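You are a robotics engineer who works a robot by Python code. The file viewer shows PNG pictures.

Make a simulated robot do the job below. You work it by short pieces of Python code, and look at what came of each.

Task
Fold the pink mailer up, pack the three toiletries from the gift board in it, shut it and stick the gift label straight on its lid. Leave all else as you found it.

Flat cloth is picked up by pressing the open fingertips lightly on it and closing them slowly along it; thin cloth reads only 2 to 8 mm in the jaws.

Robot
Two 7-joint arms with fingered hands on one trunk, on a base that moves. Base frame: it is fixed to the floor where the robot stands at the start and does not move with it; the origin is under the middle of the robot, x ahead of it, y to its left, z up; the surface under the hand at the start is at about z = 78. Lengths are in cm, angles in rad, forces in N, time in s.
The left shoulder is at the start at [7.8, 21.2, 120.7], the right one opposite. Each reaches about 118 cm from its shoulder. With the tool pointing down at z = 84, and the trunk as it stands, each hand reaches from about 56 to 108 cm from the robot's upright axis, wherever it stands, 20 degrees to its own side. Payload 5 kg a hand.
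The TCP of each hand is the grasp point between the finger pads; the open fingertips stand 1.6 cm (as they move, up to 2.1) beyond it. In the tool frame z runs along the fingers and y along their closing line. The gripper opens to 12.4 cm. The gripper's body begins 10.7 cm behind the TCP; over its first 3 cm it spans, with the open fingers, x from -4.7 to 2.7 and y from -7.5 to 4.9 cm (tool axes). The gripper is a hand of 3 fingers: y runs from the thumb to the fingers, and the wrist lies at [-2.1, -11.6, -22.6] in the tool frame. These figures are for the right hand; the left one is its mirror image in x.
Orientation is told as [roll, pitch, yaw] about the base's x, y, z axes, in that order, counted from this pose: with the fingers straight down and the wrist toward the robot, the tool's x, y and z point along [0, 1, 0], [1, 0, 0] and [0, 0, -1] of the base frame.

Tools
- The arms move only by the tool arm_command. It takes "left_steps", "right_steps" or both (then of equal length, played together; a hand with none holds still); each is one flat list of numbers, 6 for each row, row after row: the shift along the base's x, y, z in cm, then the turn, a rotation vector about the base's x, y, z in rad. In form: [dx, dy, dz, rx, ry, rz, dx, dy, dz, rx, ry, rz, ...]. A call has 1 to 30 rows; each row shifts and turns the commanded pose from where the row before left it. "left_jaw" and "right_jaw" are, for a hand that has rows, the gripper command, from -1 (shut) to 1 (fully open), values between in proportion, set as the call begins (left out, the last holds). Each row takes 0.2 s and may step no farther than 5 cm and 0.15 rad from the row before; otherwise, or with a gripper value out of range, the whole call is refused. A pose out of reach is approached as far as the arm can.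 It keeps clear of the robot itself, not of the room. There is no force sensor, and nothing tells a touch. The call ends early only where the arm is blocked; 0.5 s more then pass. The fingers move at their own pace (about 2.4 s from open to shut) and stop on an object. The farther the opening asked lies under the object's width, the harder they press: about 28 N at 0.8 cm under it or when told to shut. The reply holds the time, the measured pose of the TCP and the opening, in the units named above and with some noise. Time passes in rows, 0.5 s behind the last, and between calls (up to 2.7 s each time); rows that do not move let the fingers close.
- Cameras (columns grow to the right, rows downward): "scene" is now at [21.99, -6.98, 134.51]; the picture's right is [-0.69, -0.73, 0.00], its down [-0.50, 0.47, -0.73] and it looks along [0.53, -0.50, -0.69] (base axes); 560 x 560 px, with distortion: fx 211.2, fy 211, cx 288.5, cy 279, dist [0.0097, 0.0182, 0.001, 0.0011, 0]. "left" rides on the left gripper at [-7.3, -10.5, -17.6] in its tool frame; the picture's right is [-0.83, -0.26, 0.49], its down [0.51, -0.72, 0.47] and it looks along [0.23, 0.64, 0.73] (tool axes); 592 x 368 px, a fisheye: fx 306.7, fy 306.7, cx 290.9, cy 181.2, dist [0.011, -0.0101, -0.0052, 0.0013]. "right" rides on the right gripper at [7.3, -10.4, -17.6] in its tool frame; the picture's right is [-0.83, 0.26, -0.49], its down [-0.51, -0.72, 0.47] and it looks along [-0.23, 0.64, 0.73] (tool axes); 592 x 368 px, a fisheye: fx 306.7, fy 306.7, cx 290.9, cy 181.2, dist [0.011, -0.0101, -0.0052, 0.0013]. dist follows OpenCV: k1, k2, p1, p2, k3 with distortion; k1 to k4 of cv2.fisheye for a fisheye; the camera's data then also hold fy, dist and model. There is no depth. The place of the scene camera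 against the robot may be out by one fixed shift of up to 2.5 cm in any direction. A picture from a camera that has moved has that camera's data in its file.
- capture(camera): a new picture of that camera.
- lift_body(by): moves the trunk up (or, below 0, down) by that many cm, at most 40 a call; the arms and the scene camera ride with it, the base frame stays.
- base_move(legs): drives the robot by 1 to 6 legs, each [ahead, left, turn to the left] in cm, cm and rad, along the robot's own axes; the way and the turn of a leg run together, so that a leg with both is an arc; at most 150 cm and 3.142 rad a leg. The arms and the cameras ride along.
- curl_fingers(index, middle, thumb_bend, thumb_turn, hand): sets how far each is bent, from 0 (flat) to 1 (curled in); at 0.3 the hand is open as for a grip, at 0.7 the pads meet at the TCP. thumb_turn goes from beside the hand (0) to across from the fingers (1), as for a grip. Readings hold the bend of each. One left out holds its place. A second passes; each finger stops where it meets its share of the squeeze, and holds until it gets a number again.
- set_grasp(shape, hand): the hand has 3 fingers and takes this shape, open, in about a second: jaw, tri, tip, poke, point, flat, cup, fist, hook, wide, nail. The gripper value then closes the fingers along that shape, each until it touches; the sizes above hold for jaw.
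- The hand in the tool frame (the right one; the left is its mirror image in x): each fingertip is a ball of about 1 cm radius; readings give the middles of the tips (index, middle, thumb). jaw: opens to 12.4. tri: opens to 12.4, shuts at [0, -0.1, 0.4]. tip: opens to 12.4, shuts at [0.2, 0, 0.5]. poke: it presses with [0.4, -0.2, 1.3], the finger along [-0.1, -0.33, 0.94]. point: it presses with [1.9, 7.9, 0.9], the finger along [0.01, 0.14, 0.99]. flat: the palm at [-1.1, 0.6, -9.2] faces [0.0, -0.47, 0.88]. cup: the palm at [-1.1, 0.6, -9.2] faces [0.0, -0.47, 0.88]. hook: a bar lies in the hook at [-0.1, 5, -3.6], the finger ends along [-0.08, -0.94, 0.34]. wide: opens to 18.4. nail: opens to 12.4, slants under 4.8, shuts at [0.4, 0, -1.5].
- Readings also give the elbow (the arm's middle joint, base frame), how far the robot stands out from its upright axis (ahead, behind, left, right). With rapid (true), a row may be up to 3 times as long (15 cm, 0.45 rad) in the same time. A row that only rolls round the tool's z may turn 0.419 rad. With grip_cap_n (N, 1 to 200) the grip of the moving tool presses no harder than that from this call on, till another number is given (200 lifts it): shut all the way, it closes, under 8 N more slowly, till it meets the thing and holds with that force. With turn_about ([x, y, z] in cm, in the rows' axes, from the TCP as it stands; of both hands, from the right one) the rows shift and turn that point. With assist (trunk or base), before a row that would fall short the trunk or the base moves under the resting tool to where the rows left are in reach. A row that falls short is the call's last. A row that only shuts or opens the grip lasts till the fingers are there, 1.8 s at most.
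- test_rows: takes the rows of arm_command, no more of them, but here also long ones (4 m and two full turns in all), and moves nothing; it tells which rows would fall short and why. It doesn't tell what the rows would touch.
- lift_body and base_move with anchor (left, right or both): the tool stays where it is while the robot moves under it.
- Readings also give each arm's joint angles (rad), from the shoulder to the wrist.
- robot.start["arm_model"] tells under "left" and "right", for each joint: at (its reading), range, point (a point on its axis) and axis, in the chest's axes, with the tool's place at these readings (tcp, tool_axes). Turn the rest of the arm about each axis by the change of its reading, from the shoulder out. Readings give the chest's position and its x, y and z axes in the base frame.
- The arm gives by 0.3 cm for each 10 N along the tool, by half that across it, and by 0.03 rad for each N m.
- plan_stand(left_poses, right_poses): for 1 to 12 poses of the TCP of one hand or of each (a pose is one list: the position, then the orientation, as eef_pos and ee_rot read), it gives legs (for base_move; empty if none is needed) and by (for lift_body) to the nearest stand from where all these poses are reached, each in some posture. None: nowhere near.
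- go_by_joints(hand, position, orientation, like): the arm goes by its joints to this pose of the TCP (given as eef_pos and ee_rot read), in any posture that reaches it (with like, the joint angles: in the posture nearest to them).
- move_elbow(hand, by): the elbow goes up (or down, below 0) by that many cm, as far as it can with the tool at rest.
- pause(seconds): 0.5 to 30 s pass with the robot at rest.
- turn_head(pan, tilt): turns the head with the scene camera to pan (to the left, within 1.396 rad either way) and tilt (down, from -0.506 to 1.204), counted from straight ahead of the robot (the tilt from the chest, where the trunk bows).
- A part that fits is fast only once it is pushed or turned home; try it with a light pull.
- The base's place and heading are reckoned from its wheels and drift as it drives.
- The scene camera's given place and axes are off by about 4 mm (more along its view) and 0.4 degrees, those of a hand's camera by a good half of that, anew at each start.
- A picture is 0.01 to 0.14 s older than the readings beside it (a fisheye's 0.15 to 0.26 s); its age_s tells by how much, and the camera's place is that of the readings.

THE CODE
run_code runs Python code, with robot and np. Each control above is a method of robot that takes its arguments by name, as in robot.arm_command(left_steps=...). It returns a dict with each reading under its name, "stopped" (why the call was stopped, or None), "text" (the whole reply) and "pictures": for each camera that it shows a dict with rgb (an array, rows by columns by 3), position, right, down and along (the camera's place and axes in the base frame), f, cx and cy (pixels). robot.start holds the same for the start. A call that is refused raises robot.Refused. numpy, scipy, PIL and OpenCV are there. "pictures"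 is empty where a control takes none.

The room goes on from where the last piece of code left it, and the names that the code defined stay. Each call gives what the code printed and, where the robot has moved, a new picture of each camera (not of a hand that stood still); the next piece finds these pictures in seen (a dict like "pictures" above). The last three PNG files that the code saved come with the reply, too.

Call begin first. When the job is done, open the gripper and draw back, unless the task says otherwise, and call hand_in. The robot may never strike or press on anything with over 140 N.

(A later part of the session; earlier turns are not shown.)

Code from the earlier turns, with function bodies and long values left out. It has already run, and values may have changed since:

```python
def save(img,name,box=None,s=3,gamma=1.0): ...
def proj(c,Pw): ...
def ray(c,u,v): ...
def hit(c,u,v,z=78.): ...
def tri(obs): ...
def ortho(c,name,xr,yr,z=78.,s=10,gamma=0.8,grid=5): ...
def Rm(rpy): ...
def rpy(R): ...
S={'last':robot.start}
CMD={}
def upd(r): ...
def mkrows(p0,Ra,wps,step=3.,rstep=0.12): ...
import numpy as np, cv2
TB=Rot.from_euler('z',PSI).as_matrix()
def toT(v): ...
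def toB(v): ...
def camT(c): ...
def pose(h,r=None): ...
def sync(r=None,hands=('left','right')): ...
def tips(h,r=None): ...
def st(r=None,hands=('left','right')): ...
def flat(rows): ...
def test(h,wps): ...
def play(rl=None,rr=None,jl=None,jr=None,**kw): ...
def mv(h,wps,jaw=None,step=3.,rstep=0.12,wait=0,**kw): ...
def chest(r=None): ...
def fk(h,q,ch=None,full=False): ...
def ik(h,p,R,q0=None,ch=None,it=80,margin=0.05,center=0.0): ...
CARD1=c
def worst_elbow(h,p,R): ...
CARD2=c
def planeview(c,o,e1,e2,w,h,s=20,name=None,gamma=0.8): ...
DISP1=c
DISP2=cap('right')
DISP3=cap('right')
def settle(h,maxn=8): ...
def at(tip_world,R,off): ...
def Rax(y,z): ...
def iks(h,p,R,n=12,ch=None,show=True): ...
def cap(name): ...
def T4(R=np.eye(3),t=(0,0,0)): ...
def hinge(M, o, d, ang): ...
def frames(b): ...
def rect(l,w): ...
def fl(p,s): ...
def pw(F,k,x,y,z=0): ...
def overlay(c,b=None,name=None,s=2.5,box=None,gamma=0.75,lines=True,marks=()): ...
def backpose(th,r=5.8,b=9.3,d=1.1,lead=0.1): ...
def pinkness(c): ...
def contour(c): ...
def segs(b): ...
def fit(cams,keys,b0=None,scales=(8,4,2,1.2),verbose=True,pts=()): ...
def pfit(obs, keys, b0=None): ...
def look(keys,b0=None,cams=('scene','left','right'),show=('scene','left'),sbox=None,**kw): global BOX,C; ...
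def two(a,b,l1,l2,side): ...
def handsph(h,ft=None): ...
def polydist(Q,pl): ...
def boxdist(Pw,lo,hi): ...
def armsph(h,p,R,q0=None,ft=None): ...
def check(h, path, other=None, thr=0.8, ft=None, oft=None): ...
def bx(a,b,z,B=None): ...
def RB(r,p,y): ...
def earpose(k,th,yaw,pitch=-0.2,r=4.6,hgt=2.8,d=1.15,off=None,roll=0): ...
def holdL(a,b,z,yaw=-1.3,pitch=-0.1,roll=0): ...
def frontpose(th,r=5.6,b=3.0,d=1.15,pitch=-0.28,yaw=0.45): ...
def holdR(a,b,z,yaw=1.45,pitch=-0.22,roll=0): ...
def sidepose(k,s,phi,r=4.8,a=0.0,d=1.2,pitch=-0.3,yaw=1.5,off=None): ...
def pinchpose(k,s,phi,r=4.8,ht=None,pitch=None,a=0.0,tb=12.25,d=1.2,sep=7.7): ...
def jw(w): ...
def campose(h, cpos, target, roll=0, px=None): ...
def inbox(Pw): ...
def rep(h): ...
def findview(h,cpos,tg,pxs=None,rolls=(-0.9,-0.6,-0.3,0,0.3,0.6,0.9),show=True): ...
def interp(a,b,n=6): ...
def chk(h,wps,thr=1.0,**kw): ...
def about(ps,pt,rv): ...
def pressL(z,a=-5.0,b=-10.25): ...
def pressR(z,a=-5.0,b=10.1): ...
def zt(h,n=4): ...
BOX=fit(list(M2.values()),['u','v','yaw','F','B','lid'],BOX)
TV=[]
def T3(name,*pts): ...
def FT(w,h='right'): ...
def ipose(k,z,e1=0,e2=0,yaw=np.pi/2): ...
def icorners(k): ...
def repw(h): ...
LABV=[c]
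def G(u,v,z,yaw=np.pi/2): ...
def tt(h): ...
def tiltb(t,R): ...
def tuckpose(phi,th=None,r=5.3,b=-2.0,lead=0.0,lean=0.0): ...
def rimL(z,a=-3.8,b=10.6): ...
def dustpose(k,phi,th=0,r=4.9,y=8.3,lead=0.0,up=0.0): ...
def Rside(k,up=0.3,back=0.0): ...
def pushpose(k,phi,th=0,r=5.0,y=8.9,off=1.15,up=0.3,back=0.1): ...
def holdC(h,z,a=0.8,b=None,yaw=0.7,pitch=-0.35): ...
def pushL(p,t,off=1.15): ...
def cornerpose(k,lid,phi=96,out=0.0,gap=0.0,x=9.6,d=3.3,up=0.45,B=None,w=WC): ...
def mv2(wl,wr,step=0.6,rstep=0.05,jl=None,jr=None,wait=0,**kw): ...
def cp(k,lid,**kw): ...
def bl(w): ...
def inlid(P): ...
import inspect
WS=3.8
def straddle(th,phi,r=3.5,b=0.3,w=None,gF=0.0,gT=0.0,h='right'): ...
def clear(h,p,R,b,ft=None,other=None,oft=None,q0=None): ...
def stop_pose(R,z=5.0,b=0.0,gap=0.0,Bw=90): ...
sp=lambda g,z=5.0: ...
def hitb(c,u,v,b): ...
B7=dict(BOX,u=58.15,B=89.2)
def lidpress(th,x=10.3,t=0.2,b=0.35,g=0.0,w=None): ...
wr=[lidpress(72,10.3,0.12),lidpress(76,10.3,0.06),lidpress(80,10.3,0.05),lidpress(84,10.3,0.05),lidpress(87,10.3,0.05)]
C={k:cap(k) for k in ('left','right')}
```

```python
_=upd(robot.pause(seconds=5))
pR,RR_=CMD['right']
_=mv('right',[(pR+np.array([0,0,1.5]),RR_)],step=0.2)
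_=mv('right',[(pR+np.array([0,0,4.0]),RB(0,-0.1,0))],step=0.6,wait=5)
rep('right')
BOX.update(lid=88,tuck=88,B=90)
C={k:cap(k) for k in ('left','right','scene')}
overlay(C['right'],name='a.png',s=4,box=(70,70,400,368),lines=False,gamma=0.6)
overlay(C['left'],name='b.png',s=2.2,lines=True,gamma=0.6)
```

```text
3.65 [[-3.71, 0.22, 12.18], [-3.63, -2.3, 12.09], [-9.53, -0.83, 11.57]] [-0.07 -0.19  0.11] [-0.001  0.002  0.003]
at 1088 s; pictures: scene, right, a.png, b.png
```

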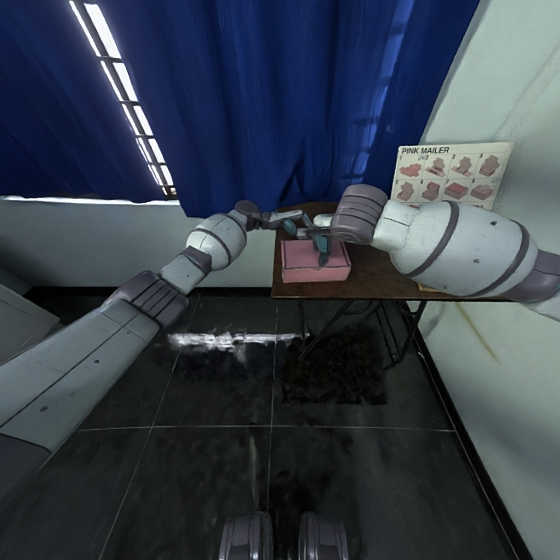

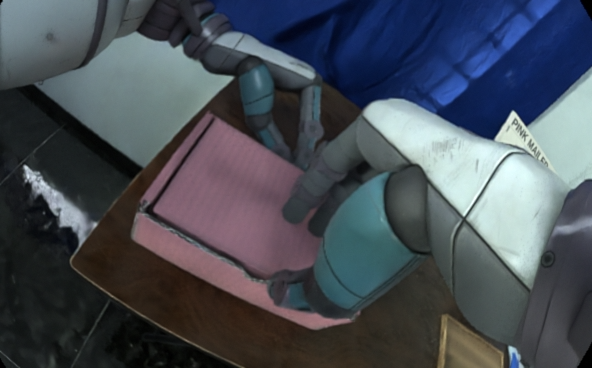

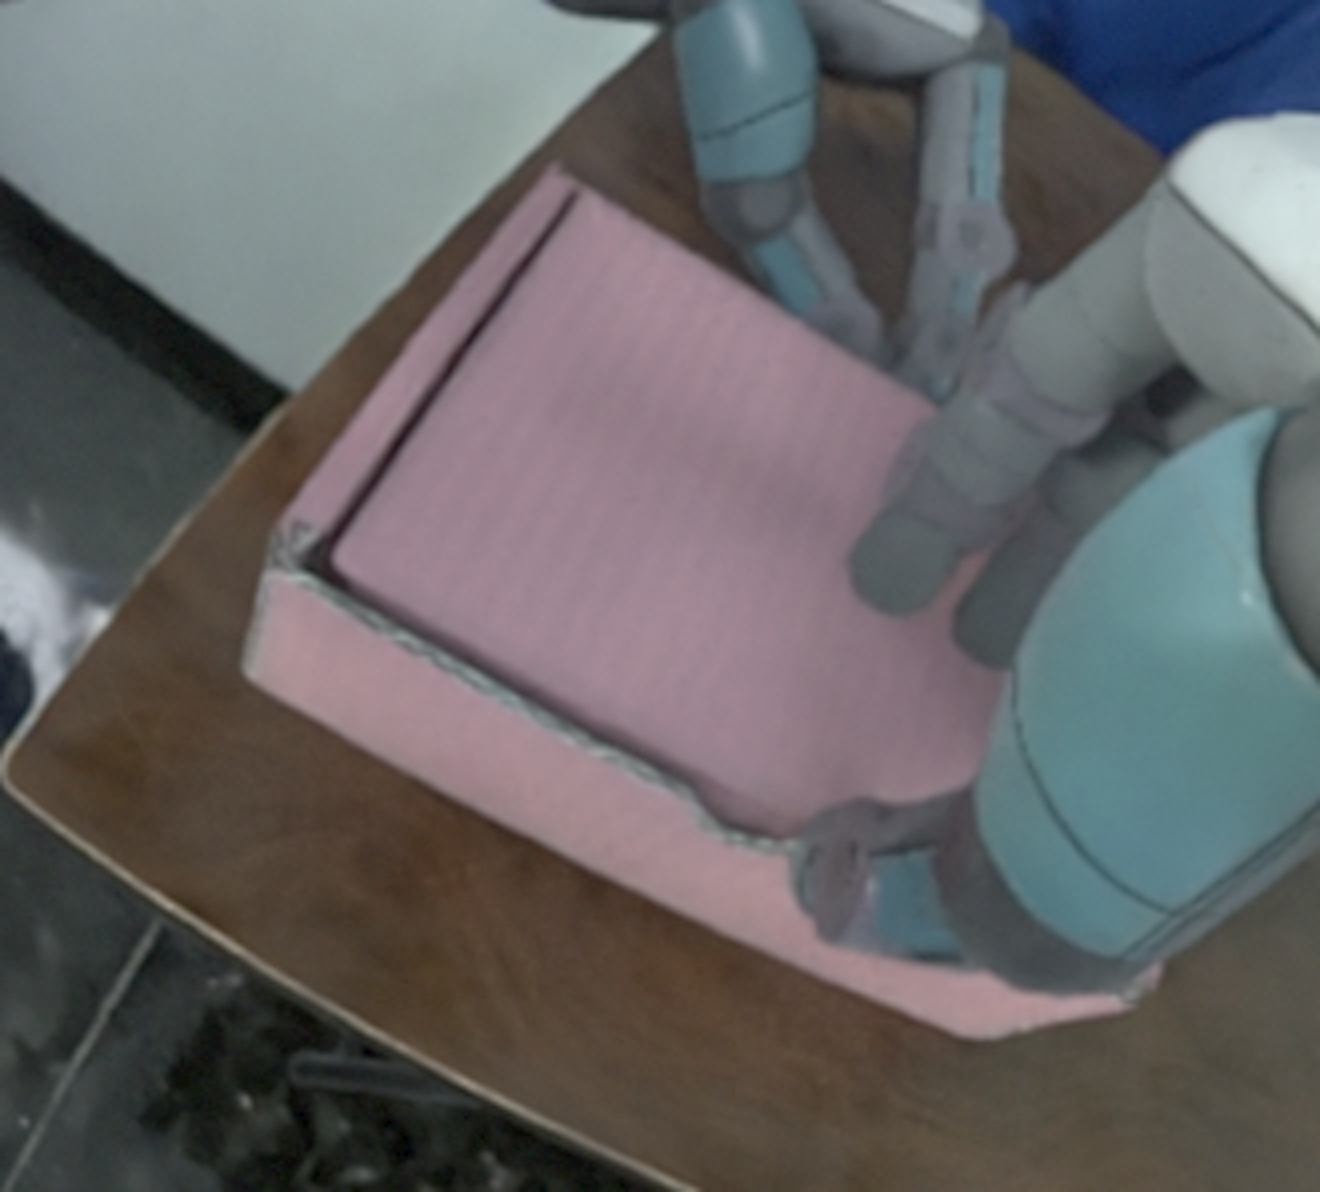

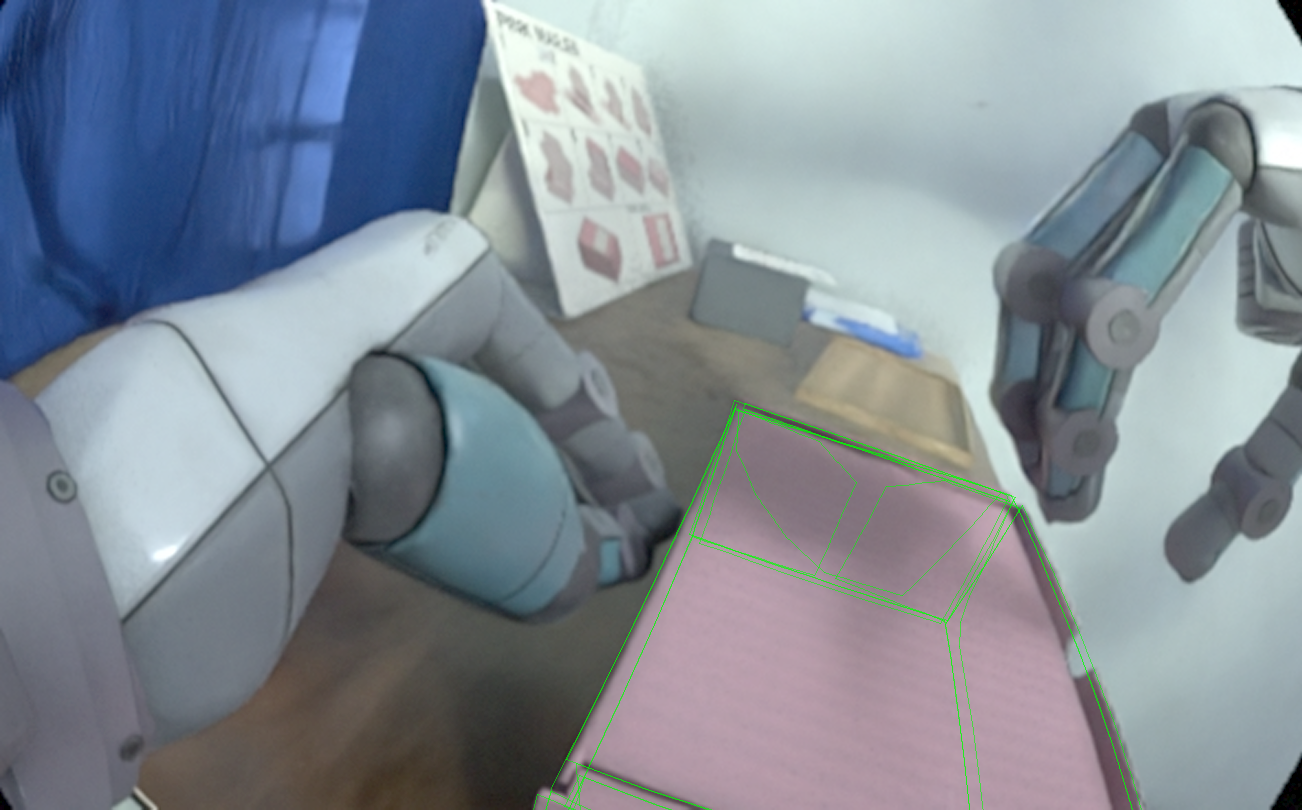

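```python
avec=np.array([np.cos(BOX['yaw']),np.sin(BOX['yaw']),0])
pL,RL_=CMD['left']
_=mv('left',[(pL+avec*1.5,RL_)],step=0.4)
wl=[(pL+avec*1.5+np.array([0,3,7]),RL_),(bx(-2,16,18),RB(-0.7,-0.3,-0.8))]
chk('left',wl,thr=1.5,ft=FT(0,'left'),other=CMD['right'],oft=FT(WS))
_=mv('left',wl,step=2,rstep=0.08)
pR,RR_=CMD['right']
_=mv('right',[(pR+np.array([-4,-9,6]),RB(0.2,-0.3,0.1))],step=2,rstep=0.08,wait=4)
st()
look(['u','v','yaw','lid','B','F'],b0=dict(lid=91,B=90,F=87,tuck=88),show=('scene','left','right'))
```

```text
clear: thbtip/B 1.4@0, thbtip/lid 1.4@1 | q [ 1.4   0.74 -0.82  1.63  1.9  -0.96 -0.15]
left p [55.16 17.39 96.03] rpy [-0.703 -0.296 -0.754] w 0.0 err [-0.27 -0.19 -0.07] [0.001 0.005 0.   ] 
   q [1.396, 0.747, -0.824, 1.632, 1.904, -0.956, -0.145] el [18. 63. 99.] bend [0.71, 0.71, 0.7, 1.0] 
   tips [[54.74, 16.31, 96.36], [56.51, 17.41, 94.8], [55.32, 17.52, 95.68]]
right p [47.68 -8.15 96.46] rpy [ 0.196 -0.296  0.147] w 3.65 err [ 0.02 -0.03  0.15] [-0.004  0.003  0.001] 
   q [1.464, 1.194, -1.042, 2.292, 0.679, -0.958, 1.112] el [  5. -53. 110.] bend [0.58, 0.58, 0.59, 1.0] 
   tips [[50.32, -6.78, 97.07], [50.91, -9.17, 96.53], [44.99, -8.58, 95.13]]
{'u': 58.09, 'v': 1.65, 'yaw': 0.045, 'lid': 94.1, 'B': 90.31, 'F': 84.64} n 665 med 0.35
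at 1098 s; pictures: scene, right, left, a.png, b.png, c.png
```

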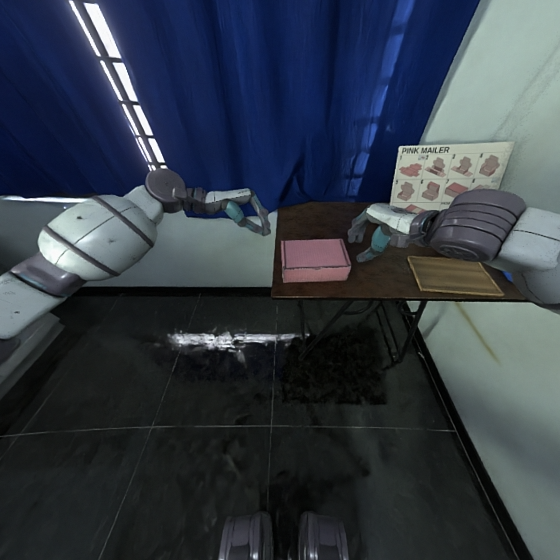

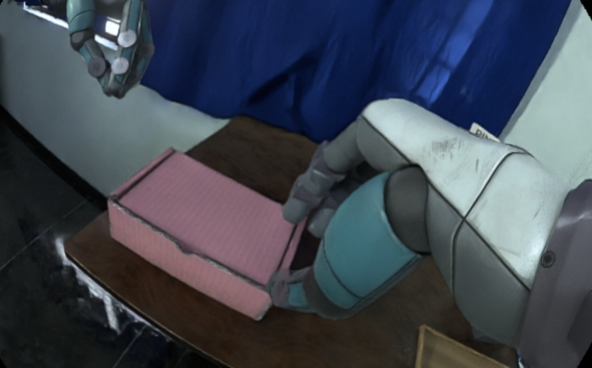

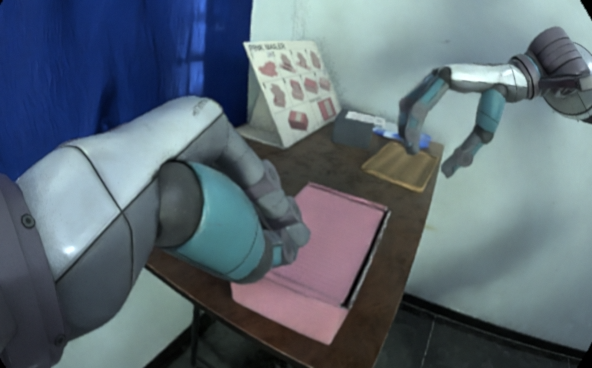

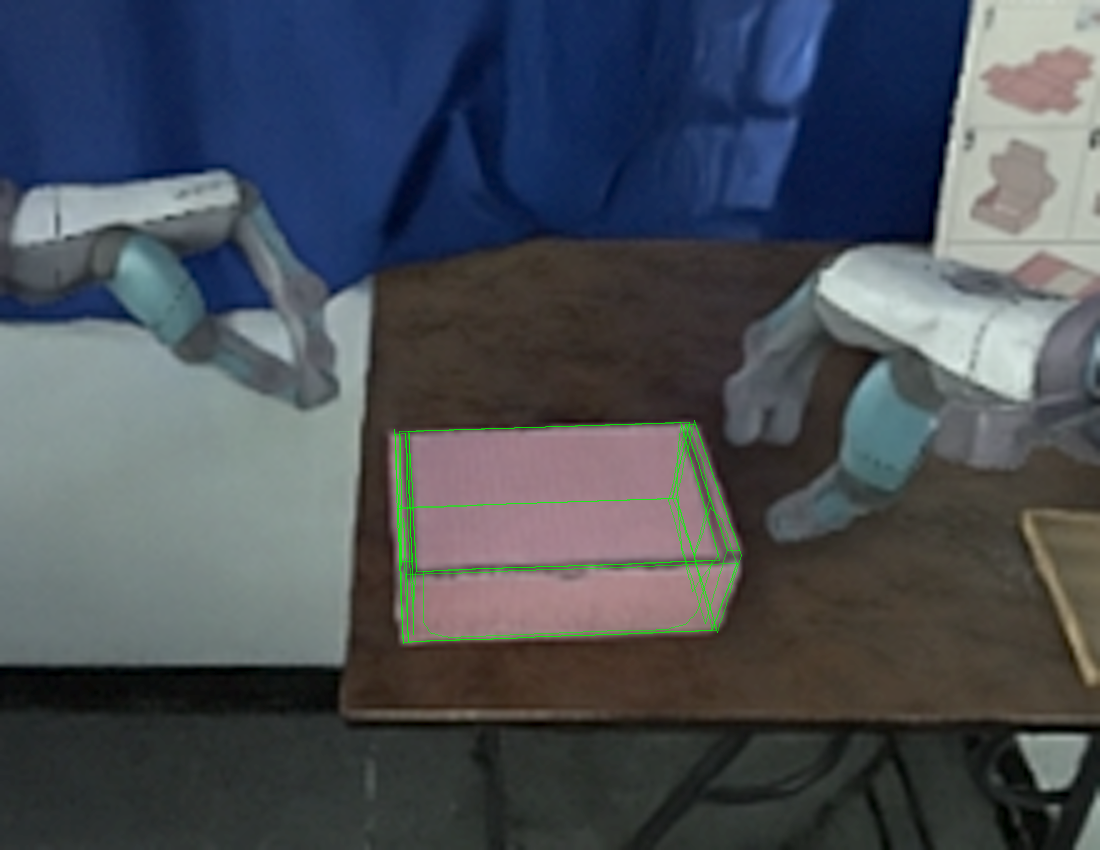

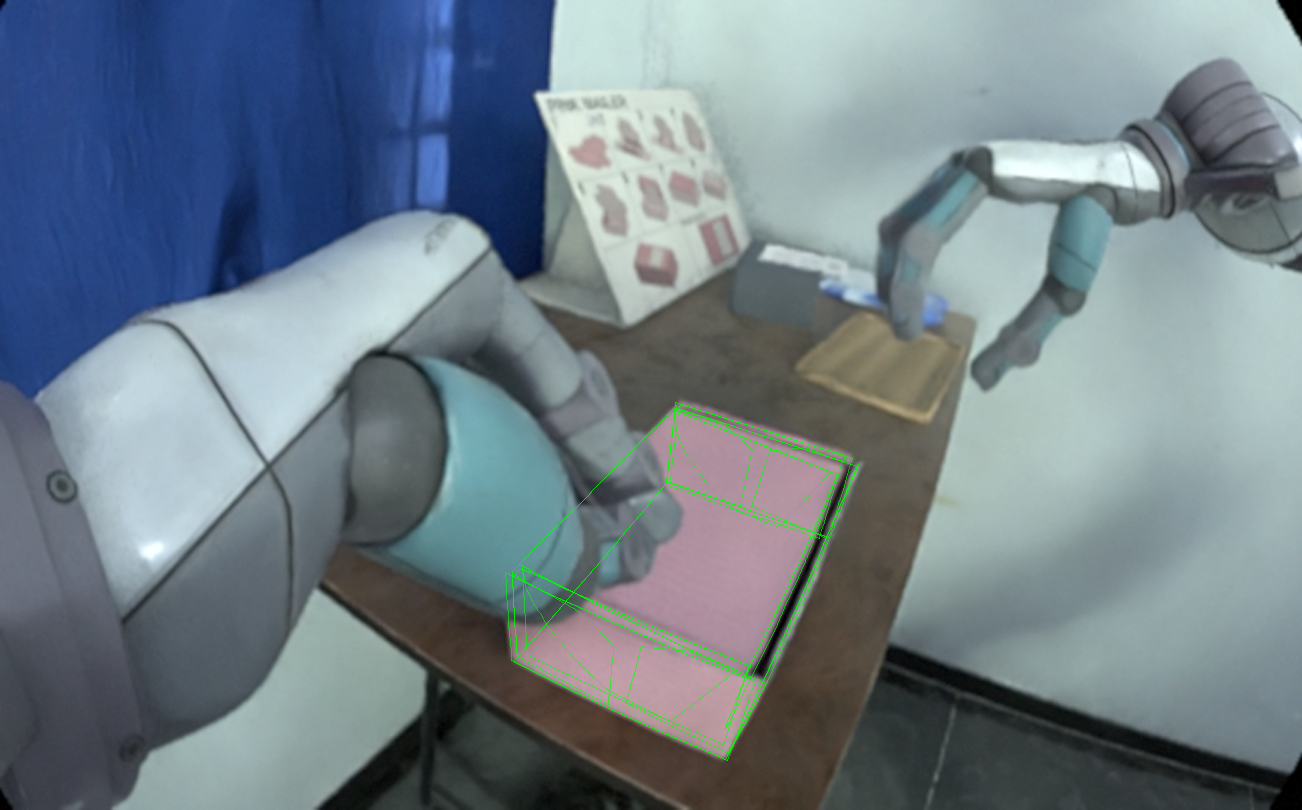

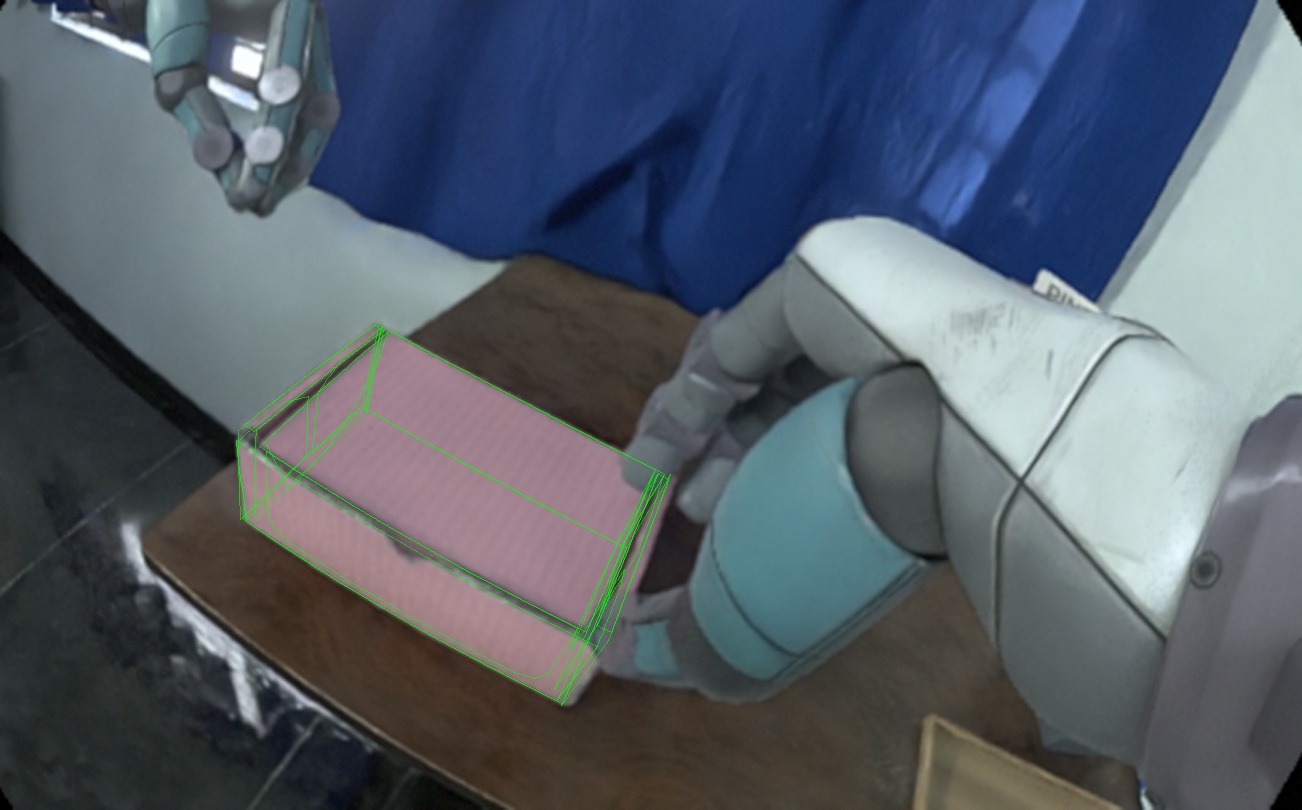

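```python
BC=dict(BOX)
from PIL import Image
print(type(TV),type(LABV),type(DISP1),type(CARD1))
def show(c,name,box=None,s=3,gamma=0.8):
    im=Image.fromarray((255*(c['rgb']/255.)**gamma).astype(np.uint8))
    if box: im=im.crop(box)
    im.resize((int(im.width*s),int(im.height*s)),Image.BICUBIC).save(name)
ims=list(TV)+list(LABV)+[DISP1,DISP2,DISP3,CARD1,CARD2]
W=Image.new('RGB',(592*3,368*4))
for i,c_ in enumerate(ims):
    W.paste(Image.fromarray(c_['rgb']),((i%3)*592,(i//3)*368)); print(i,np.round(c_['position'],1))
W.save('a.png')
```

```text
<class 'list'> <class 'list'> <class 'dict'> <class 'dict'>
0 [ 39.8 -43.9 104.8]
1 [ 50.7 -45.7 111.8]
2 [ 43.9 -29.8 102.8]
3 [ 48.9 -61.2 101.6]
4 [ 45.8 -60.9 101.3]
5 [ 62.6 -47.3 119.3]
6 [ 51.2 -46.6 118.4]
7 [ 51.4 -23.  110.5]
8 [ 54.5 -36.4 112.5]
9 [ 66.1 -40.  109.4]
at 1098 s; pictures: a.png
```

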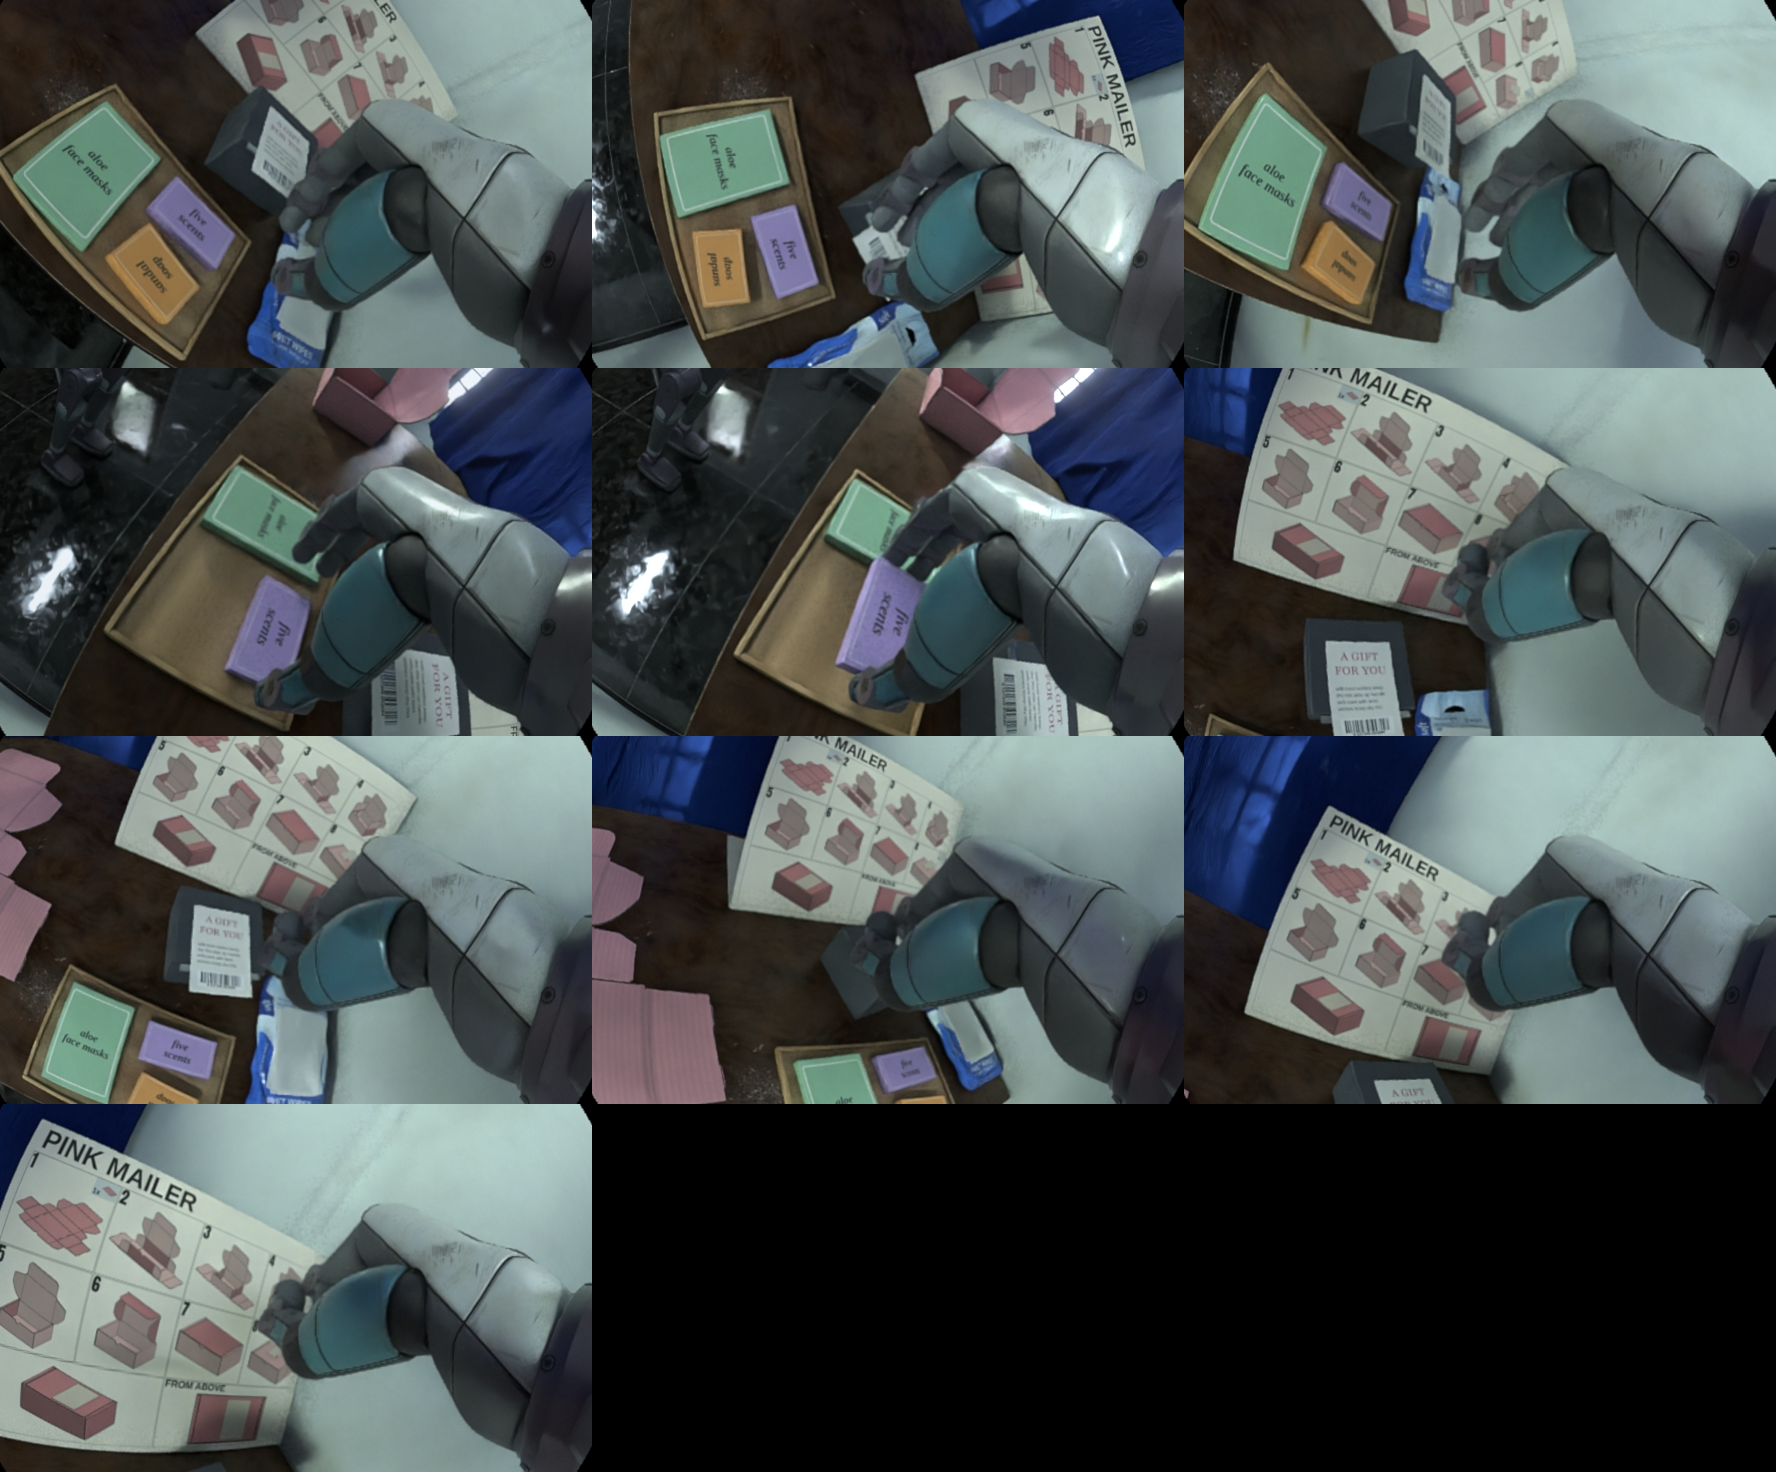

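```python
show(CARD2,'a.png',box=(0,230,310,360),s=5)
show(DISP2,'b.png',box=(150,135,290,275),s=7)
show(TV[0],'c.png',box=(195,80,325,220),s=7)
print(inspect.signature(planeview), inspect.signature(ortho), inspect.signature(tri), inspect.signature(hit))
```

```text
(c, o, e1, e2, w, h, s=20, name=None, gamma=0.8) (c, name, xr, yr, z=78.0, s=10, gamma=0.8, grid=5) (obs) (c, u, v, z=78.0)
at 1098 s; pictures: a.png, b.png, c.png
```

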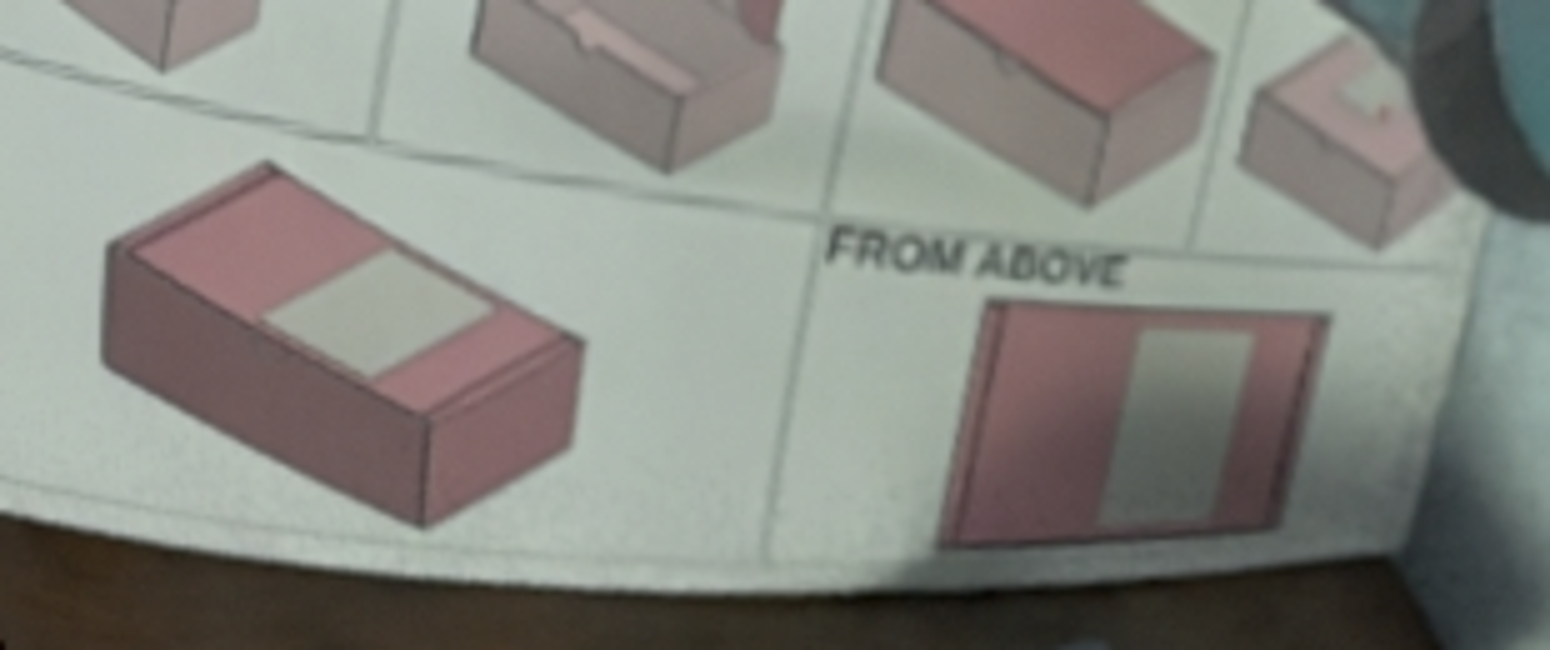

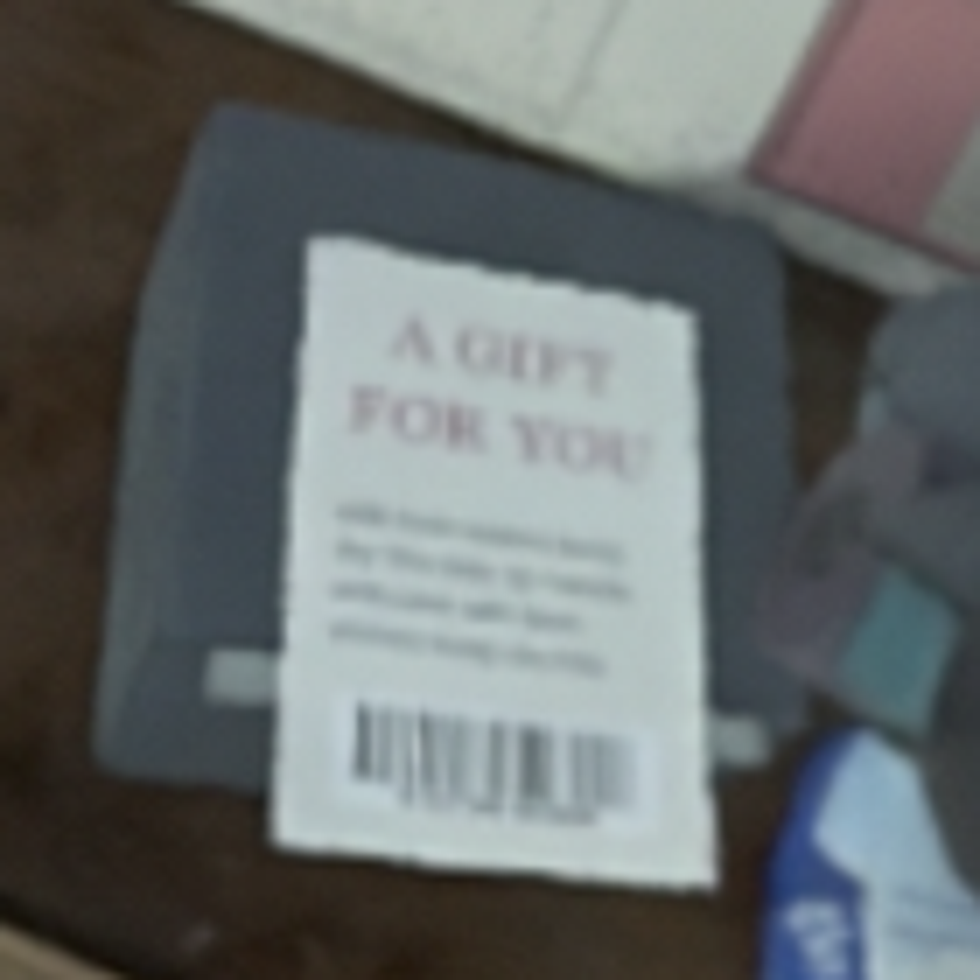

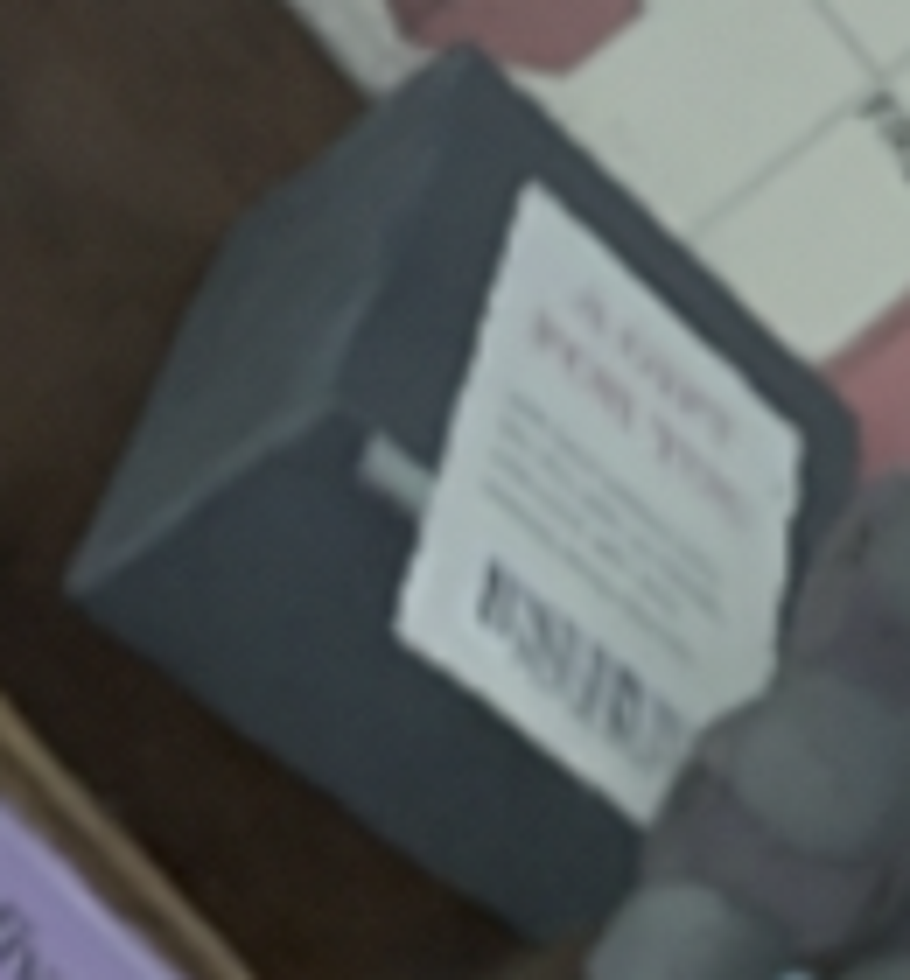

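```python
import cv2
def nrm(c,X,Y,x0,y0,s):
    d=ray(c,x0+(X+0.5)/s-0.5,y0+(Y+0.5)/s-0.5); return np.array([d@c['right'],d@c['down']])/(d@c['along'])
src=np.float32([nrm(CARD2,*p_,0,230,5) for p_ in [(988,299),(1331,314),(1279,530),(940,548)]])
dst=np.float32([(6.9,10.9),(6.9,-10.9),(-6.9,-10.9),(-6.9,10.9)])
Hh=cv2.getPerspectiveTransform(src,dst)
lab=np.float32([nrm(CARD2,*p_,0,230,5) for p_ in [(1140,329),(1256,334),(1211,521),(1096,527)]])
print(cv2.perspectiveTransform(lab[None],Hh)[0].round(2))
px=lambda X,Y,x0,y0,s:(x0+(X+0.5)/s-0.5,y0+(Y+0.5)/s-0.5)
for nm_,a_,b_ in [('BL',(310,236),(533,178)),('BR',(697,312),(805,437)),('FL',(272,848),(396,631)),('FR',(718,890),(645,827)),('barL',(205,675),(362,455))]:
    print(nm_,tri([(DISP2,*px(*a_,150,135,7)),(TV[0],*px(*b_,195,80,7))]))
```

```text
[[ 5.73  1.74]
 [ 5.62 -5.88]
 [-5.94 -5.77]
 [-5.92  1.81]]
BL (array([ 73.36577644, -48.84578983,  85.78136358]), [array([0.1, 0. ]), array([-0.1, -0.1])])
BR (array([ 75.06519565, -56.37647156,  85.68085543]), [array([-0.1, -0.1]), array([0.1, 0.1])])
FL (array([ 62.2504097 , -51.17315146,  85.62169066]), [array([-0., -0.]), array([-0., -0.])])
FR (array([ 64.46155076, -58.04490351,  84.65282288]), [array([-7.6, -4.1]), array([6.3, 6.9])])
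barL (array([ 64.85478967, -49.40565712,  85.28511579]), [array([-0.1, -0.1]), array([0.1, 0.1])])
at 1098 s; pictures: none, as the robot has not moved
```

```python
LY=0.212; le=np.array([np.cos(LY),np.sin(LY),0]); ln=np.array([-np.sin(LY),np.cos(LY),0])
LFC=np.array([62.25,-51.17,85.62])-3.82*ln   # front edge centre
print(LFC)
print(robot.start['arm_model']['right'].keys() if isinstance(robot.start['arm_model']['right'],dict) else robot.start['arm_model']['right'])
print([j['range'] for j in robot.start['arm_model']['right']['joints']] if 'joints' in robot.start['arm_model']['right'] else '')
for pt_,yw_ in [(-1.35,0.21),(-1.35,0),(-1.2,0.21)]:
    R=Rm([0,pt_,yw_]); p_=at(LFC+le*1.0,R,(0,0,0.45))[0]
    print('pick',pt_,yw_); iks('right',p_,R); print(worst_elbow('right',p_,R))
R=RB(0,-1.3,0); p_=bx(-4.5,-2,10)
print('place'); iks('right',p_,R)
```

```text
[ 63.05378738 -54.90447799  85.62      ]
dict_keys(['at', 'range', 'point', 'axis', 'slides', 'tcp', 'tool_axes'])

pick -1.35 0.21
   0 [ 0.85  0.91 -0.32  0.97  0.37  0.86  0.67] [  1. -47.  93.]
   2 [ 0.88  0.52  0.46  0.97 -0.75  0.94  1.2 ] [  5. -35.  84.]
   6 [ 1.14  0.27  1.07  0.97  1.61 -1.29 -1.76] [ 16. -25.  85.]
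   11 [ 1.21  1.12 -1.21  0.97  1.09  1.06  0.4 ] [  4. -51. 103.]
(np.float64(-51.4), np.float64(84.7))
pick -1.35 0
   0 [ 0.75  0.53  0.34  1.16 -0.42  0.63  0.93] [  1. -35.  82.]
   1 [ 0.93  1.09 -0.78  1.16  1.18  0.87  0.08] [ -0. -51.  99.]
   2 [ 0.73  0.91 -0.27  1.16  0.71  0.69  0.27] [ -2. -46.  92.]
   6 [ 0.86  0.36  0.62  1.16 -0.94  0.76  1.2 ] [  5. -28.  80.]
   10 [ 0.76  0.95 -0.35  1.16 -2.33 -0.72 -2.92] [ -2. -47.  93.]
(np.float64(-52.3), np.float64(80.9))
pick -1.2 0.21
   0 [ 0.77  0.91 -0.17  1.08  0.09  0.67  0.88] [ -1. -47.  93.]
   1 [ 1.22  1.19 -1.2   1.08  1.05  0.88  0.42] [  2. -53. 106.]
   2 [ 0.91  1.09 -0.63  1.08  0.65  0.74  0.58] [ -0. -51. 100.]
(np.float64(-53.0), np.float64(82.6))
place
   0 [ 0.87  0.74 -0.98  2.   -1.33 -1.    1.84] [  3. -39.  86.]
   1 [ 0.42  0.09 -0.19  2.    1.26  0.18 -1.25] [-13. -13.  73.]
   3 [ 0.4  -0.06 -0.08  2.    0.01  0.06 -0.09] [-14.  -6.  73.]
   8 [ 1.61  0.81 -1.9   2.   -1.07 -1.53  2.06] [ 19. -42. 103.]
   9 [ 0.39 -0.24  0.05  2.    1.82 -0.2  -2.  ] [-14.   2.  74.]
at 1098 s; pictures: none, as the robot has not moved
```

```python
print(np.round(robot.start['arm_model']['right']['range'],2).tolist())
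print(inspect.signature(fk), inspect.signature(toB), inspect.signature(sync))
q_now=np.array(S['last']['right_joint angles'])
PV=(np.array([48,-45,101.]),Rm([0,-1.25,0.15]))
qv,e_=ik('right',*PV,q0=np.array([1.1,1.1,-0.8,1.3,1.0,0.8,0.3])); print(np.round(qv,2),e_)
for s_ in np.linspace(0,1,9):
    o_=fk('right',q_now+(qv-q_now)*s_)
    print(round(s_,2),np.round(o_[0],1),np.round(rpy(o_[1]),2), np.round(o_[2][3],0) if len(o_)>2 else '')
```

```text
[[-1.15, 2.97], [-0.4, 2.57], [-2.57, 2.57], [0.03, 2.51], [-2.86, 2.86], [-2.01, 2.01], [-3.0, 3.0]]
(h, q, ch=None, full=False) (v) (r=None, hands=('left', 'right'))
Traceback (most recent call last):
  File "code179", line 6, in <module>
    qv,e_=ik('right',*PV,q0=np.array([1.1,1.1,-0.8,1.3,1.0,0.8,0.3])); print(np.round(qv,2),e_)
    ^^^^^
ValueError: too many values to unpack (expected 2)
at 1098 s; pictures: none, as the robot has not moved
```

```python
o_=ik('right',*PV,q0=np.array([1.1,1.1,-0.8,1.3,1.0,0.8,0.3])); print(o_)
qv=o_[0]
for s_ in np.linspace(0,1,9):
    o_=fk('right',q_now+(qv-q_now)*s_)
    print(round(s_,2),np.round(o_[0],1),np.round(rpy(o_[1]),2), np.round(o_[2],0) if len(o_)>2 else '')
print(toB([1,0,0]),TB)
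```

```text
(array([ 0.52300698,  1.73292764, -0.7026301 ,  1.90020845,  1.65761627,
        1.04096414, -0.12406565]), np.float64(0.014690091508679436), np.float64(0.0003877379334902973), array([[-11.97021137,  -1.02212294, 120.58232   ],
       [-12.00001395,  -9.39242448, 120.581483  ],
       [-12.06623405, -23.5579797 , 122.89735621],
       [ -9.46828582, -56.99157341, 126.02053811],
       [  1.68872873, -57.39355066, 116.64946717],
       [ 23.53948634, -50.84463145,  97.12453017],
       [ 28.69676739, -50.06107902,  98.88149263]]))
0.0 [47.7 -8.  96.4] [ 0.2  -0.3   0.15] 
0.12 [46.6 -8.9 93.5] [ 0.28 -0.3   0.25] 
0.25 [ 45.9 -10.7  92. ] [ 0.36 -0.37  0.3 ] 
0.38 [ 45.8 -13.6  91.6] [ 0.42 -0.48  0.31] 
0.5 [ 46.2 -17.8  92.1] [ 0.46 -0.61  0.27] 
0.62 [ 47.  -23.2  93.3] [ 0.45 -0.76  0.19] 
0.75 [ 47.8 -29.8  95.2] [ 0.4  -0.92  0.12] 
0.88 [ 48.3 -37.3  97.8] [ 0.28 -1.09  0.07] 
1.0 [ 48. -45. 101.] [ 0.   -1.25  0.15] 
[ 0.9676633  -0.25224541  0.        ] [[ 0.9676633   0.25224541  0.        ]
 [-0.25224541  0.9676633  -0.        ]
 [-0.          0.          1.        ]]
at 1098 s; pictures: none, as the robot has not moved
```

```python
PV=(np.array([52,-46,99.]),Rm([0,-1.25,0.1]))
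iks('right',*PV,n=24)
```

```text
0 [ 1.76  1.58 -1.82  1.81  1.63  0.89 -0.19] [-10. -57. 119.]
   1 [-0.04  1.7  -0.13  1.81  1.72  1.04 -0.17] [ -6. -57. 124.]
   4 [ 0.53  0.42  0.6   1.81  1.79 -0.55 -1.18] [ -8. -31.  78.]
   5 [ 0.35  0.71  0.42  1.81 -0.63  0.25  1.46] [-15. -42.  85.]
   6 [0.17 1.03 0.26 1.81 0.98 0.33 0.07] [-17. -51.  97.]
   14 [ 0.87  1.58 -0.94  1.81  1.64  0.9  -0.19] [ -9. -57. 119.]
   18 [ 0.28  0.82  0.36  1.81 -0.01  0.2   0.91] [-16. -45.  89.]
at 1098 s; pictures: none, as the robot has not moved
```

```python
PV=(np.array([56,-50,98.]),Rm([0,-1.25,0.2]))
o_=ik('right',*PV,q0=np.array([0.8,1.1,-0.4,1.5,0.9,0.7,0.3])); qv=o_[0]; print(np.round(qv,2),o_[1],np.round(o_[3][3]))
_=mv('right',[(np.array([47,-14,102.]),Rm([0.2,-0.5,0.15]))],step=2.5)
q_now=np.array(S['last']['right_joint angles']); print(q_now)
for s_ in np.linspace(0,1,6):
    o_=fk('right',q_now+(qv-q_now)*s_); print(round(s_,2),np.round(o_[0],1),np.round(rpy(o_[1]),2))
def gobj(h,p,R,like):
    Rb=TB@R
    r=upd(robot.go_by_joints(hand=h,position=[float(x_) for x_ in toB(p)],orientation=[float(x_) for x_ in rpy(Rb)],like=[float(x_) for x_ in like]))
    sync(r,hands=(h,)); return r
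print(toB(pose('right')[0]),S['last']['right_eef_pos'],rpy(TB@pose('right')[1]),S['last']['right_ee_rot'])
```

```text
[ 0.41  1.35 -0.23  1.58  1.12  0.67  0.22] 0.0014024297254800946 [-10. -56. 109.]
[ 1.391  1.396 -0.96   2.344  0.557 -0.714  1.185]
0.0 [ 47.2 -13.8 102. ] [ 0.19 -0.5   0.15]
0.2 [ 50.6 -16.4  99.8] [ 0.25 -0.56  0.23]
0.4 [ 53.8 -21.   98.6] [ 0.29 -0.68  0.25]
0.6 [ 56.3 -28.2  97.9] [ 0.29 -0.85  0.22]
0.8 [ 57.4 -38.   97.7] [ 0.23 -1.05  0.17]
1.0 [ 56.1 -50.   98. ] [-0.   -1.25  0.2 ]
[ 42.08 -25.31 102.16] [42.08, -25.31, 102.16] [ 0.194 -0.499 -0.101] [0.194, -0.499, -0.101]
at 1101 s; pictures: scene, right
```

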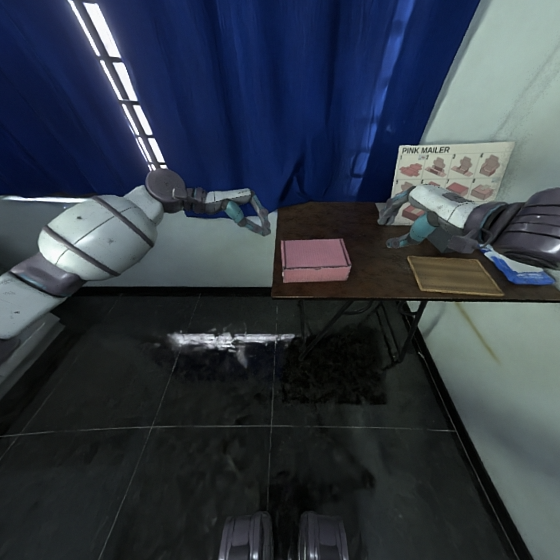

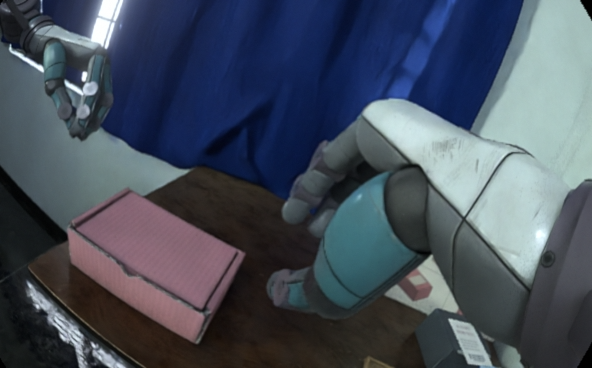

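```python
o_=ik('right',*PV,q0=np.array([0.65,1.1,-0.1,1.58,0.7,0.5,0.5])); print(np.round(o_[0],2),np.round(o_[3][3]))
qv=o_[0]
_=gobj('right',*PV,qv)
_=upd(robot.pause(seconds=0.8))
st()
LV=[cap('right')]
show(LV[0],'a.png',s=2.5)
```

```text
[0.35 1.16 0.04 1.58 0.74 0.5  0.45] [-12. -53. 101.]
Traceback (most recent call last):
  File "code183", line 4, in <module>
    _=gobj('right',*PV,qv)
  File "code182", line 10, in gobj
    r=upd(robot.go_by_joints(hand=h,position=[float(x_) for x_ in toB(p)],orientation=[float(x_) for x_ in rpy(Rb)],like=[float(x_) for x_ in like]))
          ~~~~~~~~~~~~~~~~~~^^^^^^^^^^^^^^^^^^^^^^^^^^^^^^^^^^^^^^^^^^^^^^^^^^^^^^^^^^^^^^^^^^^^^^^^^^^^^^^^^^^^^^^^^^^^^^^^^^^^^^^^^^^^^^^^^^^^^^^^
Refused: it found no way there; nothing moved
at 1104 s; pictures: scene
```

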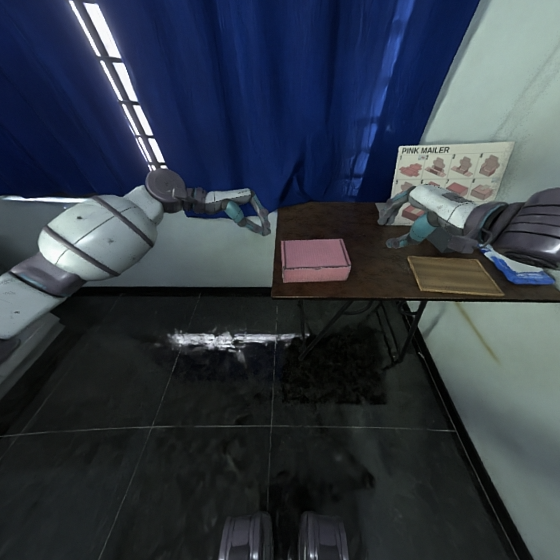

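```python
q_now=np.array(S['last']['right_joint angles'])
wps=[]
for s_ in np.linspace(0,1,11)[1:]:
    o_=fk('right',q_now+(qv-q_now)*s_); wps.append((o_[0],o_[1]))
wps[-1]=PV
test('right',wps)
test('right',[PV])
R=Rm([0,-1.35,0.21]); PP=at(LFC+le*1.0,R,(0,0,0.45))
test('right',wps+[(PP[0]-le*6,R),PP])
```

```text
every row is in reach
right fingertips at the last pose, as now bent (base frame): [[43.0, -61.8, 100.6], [42.9, -64.3, 100.7], [41.1, -62.7, 95.2]]
every row is in reach
right fingertips at the last pose, as now bent (base frame): [[43.0, -61.8, 100.6], [42.9, -64.3, 100.7], [41.1, -62.7, 95.2]]
every row is in reach
right fingertips at the last pose, as now bent (base frame): [[48.9, -68.3, 88.5], [48.8, -70.8, 88.6], [47.5, -69.2, 82.8]]
at 1106 s; pictures: scene
```

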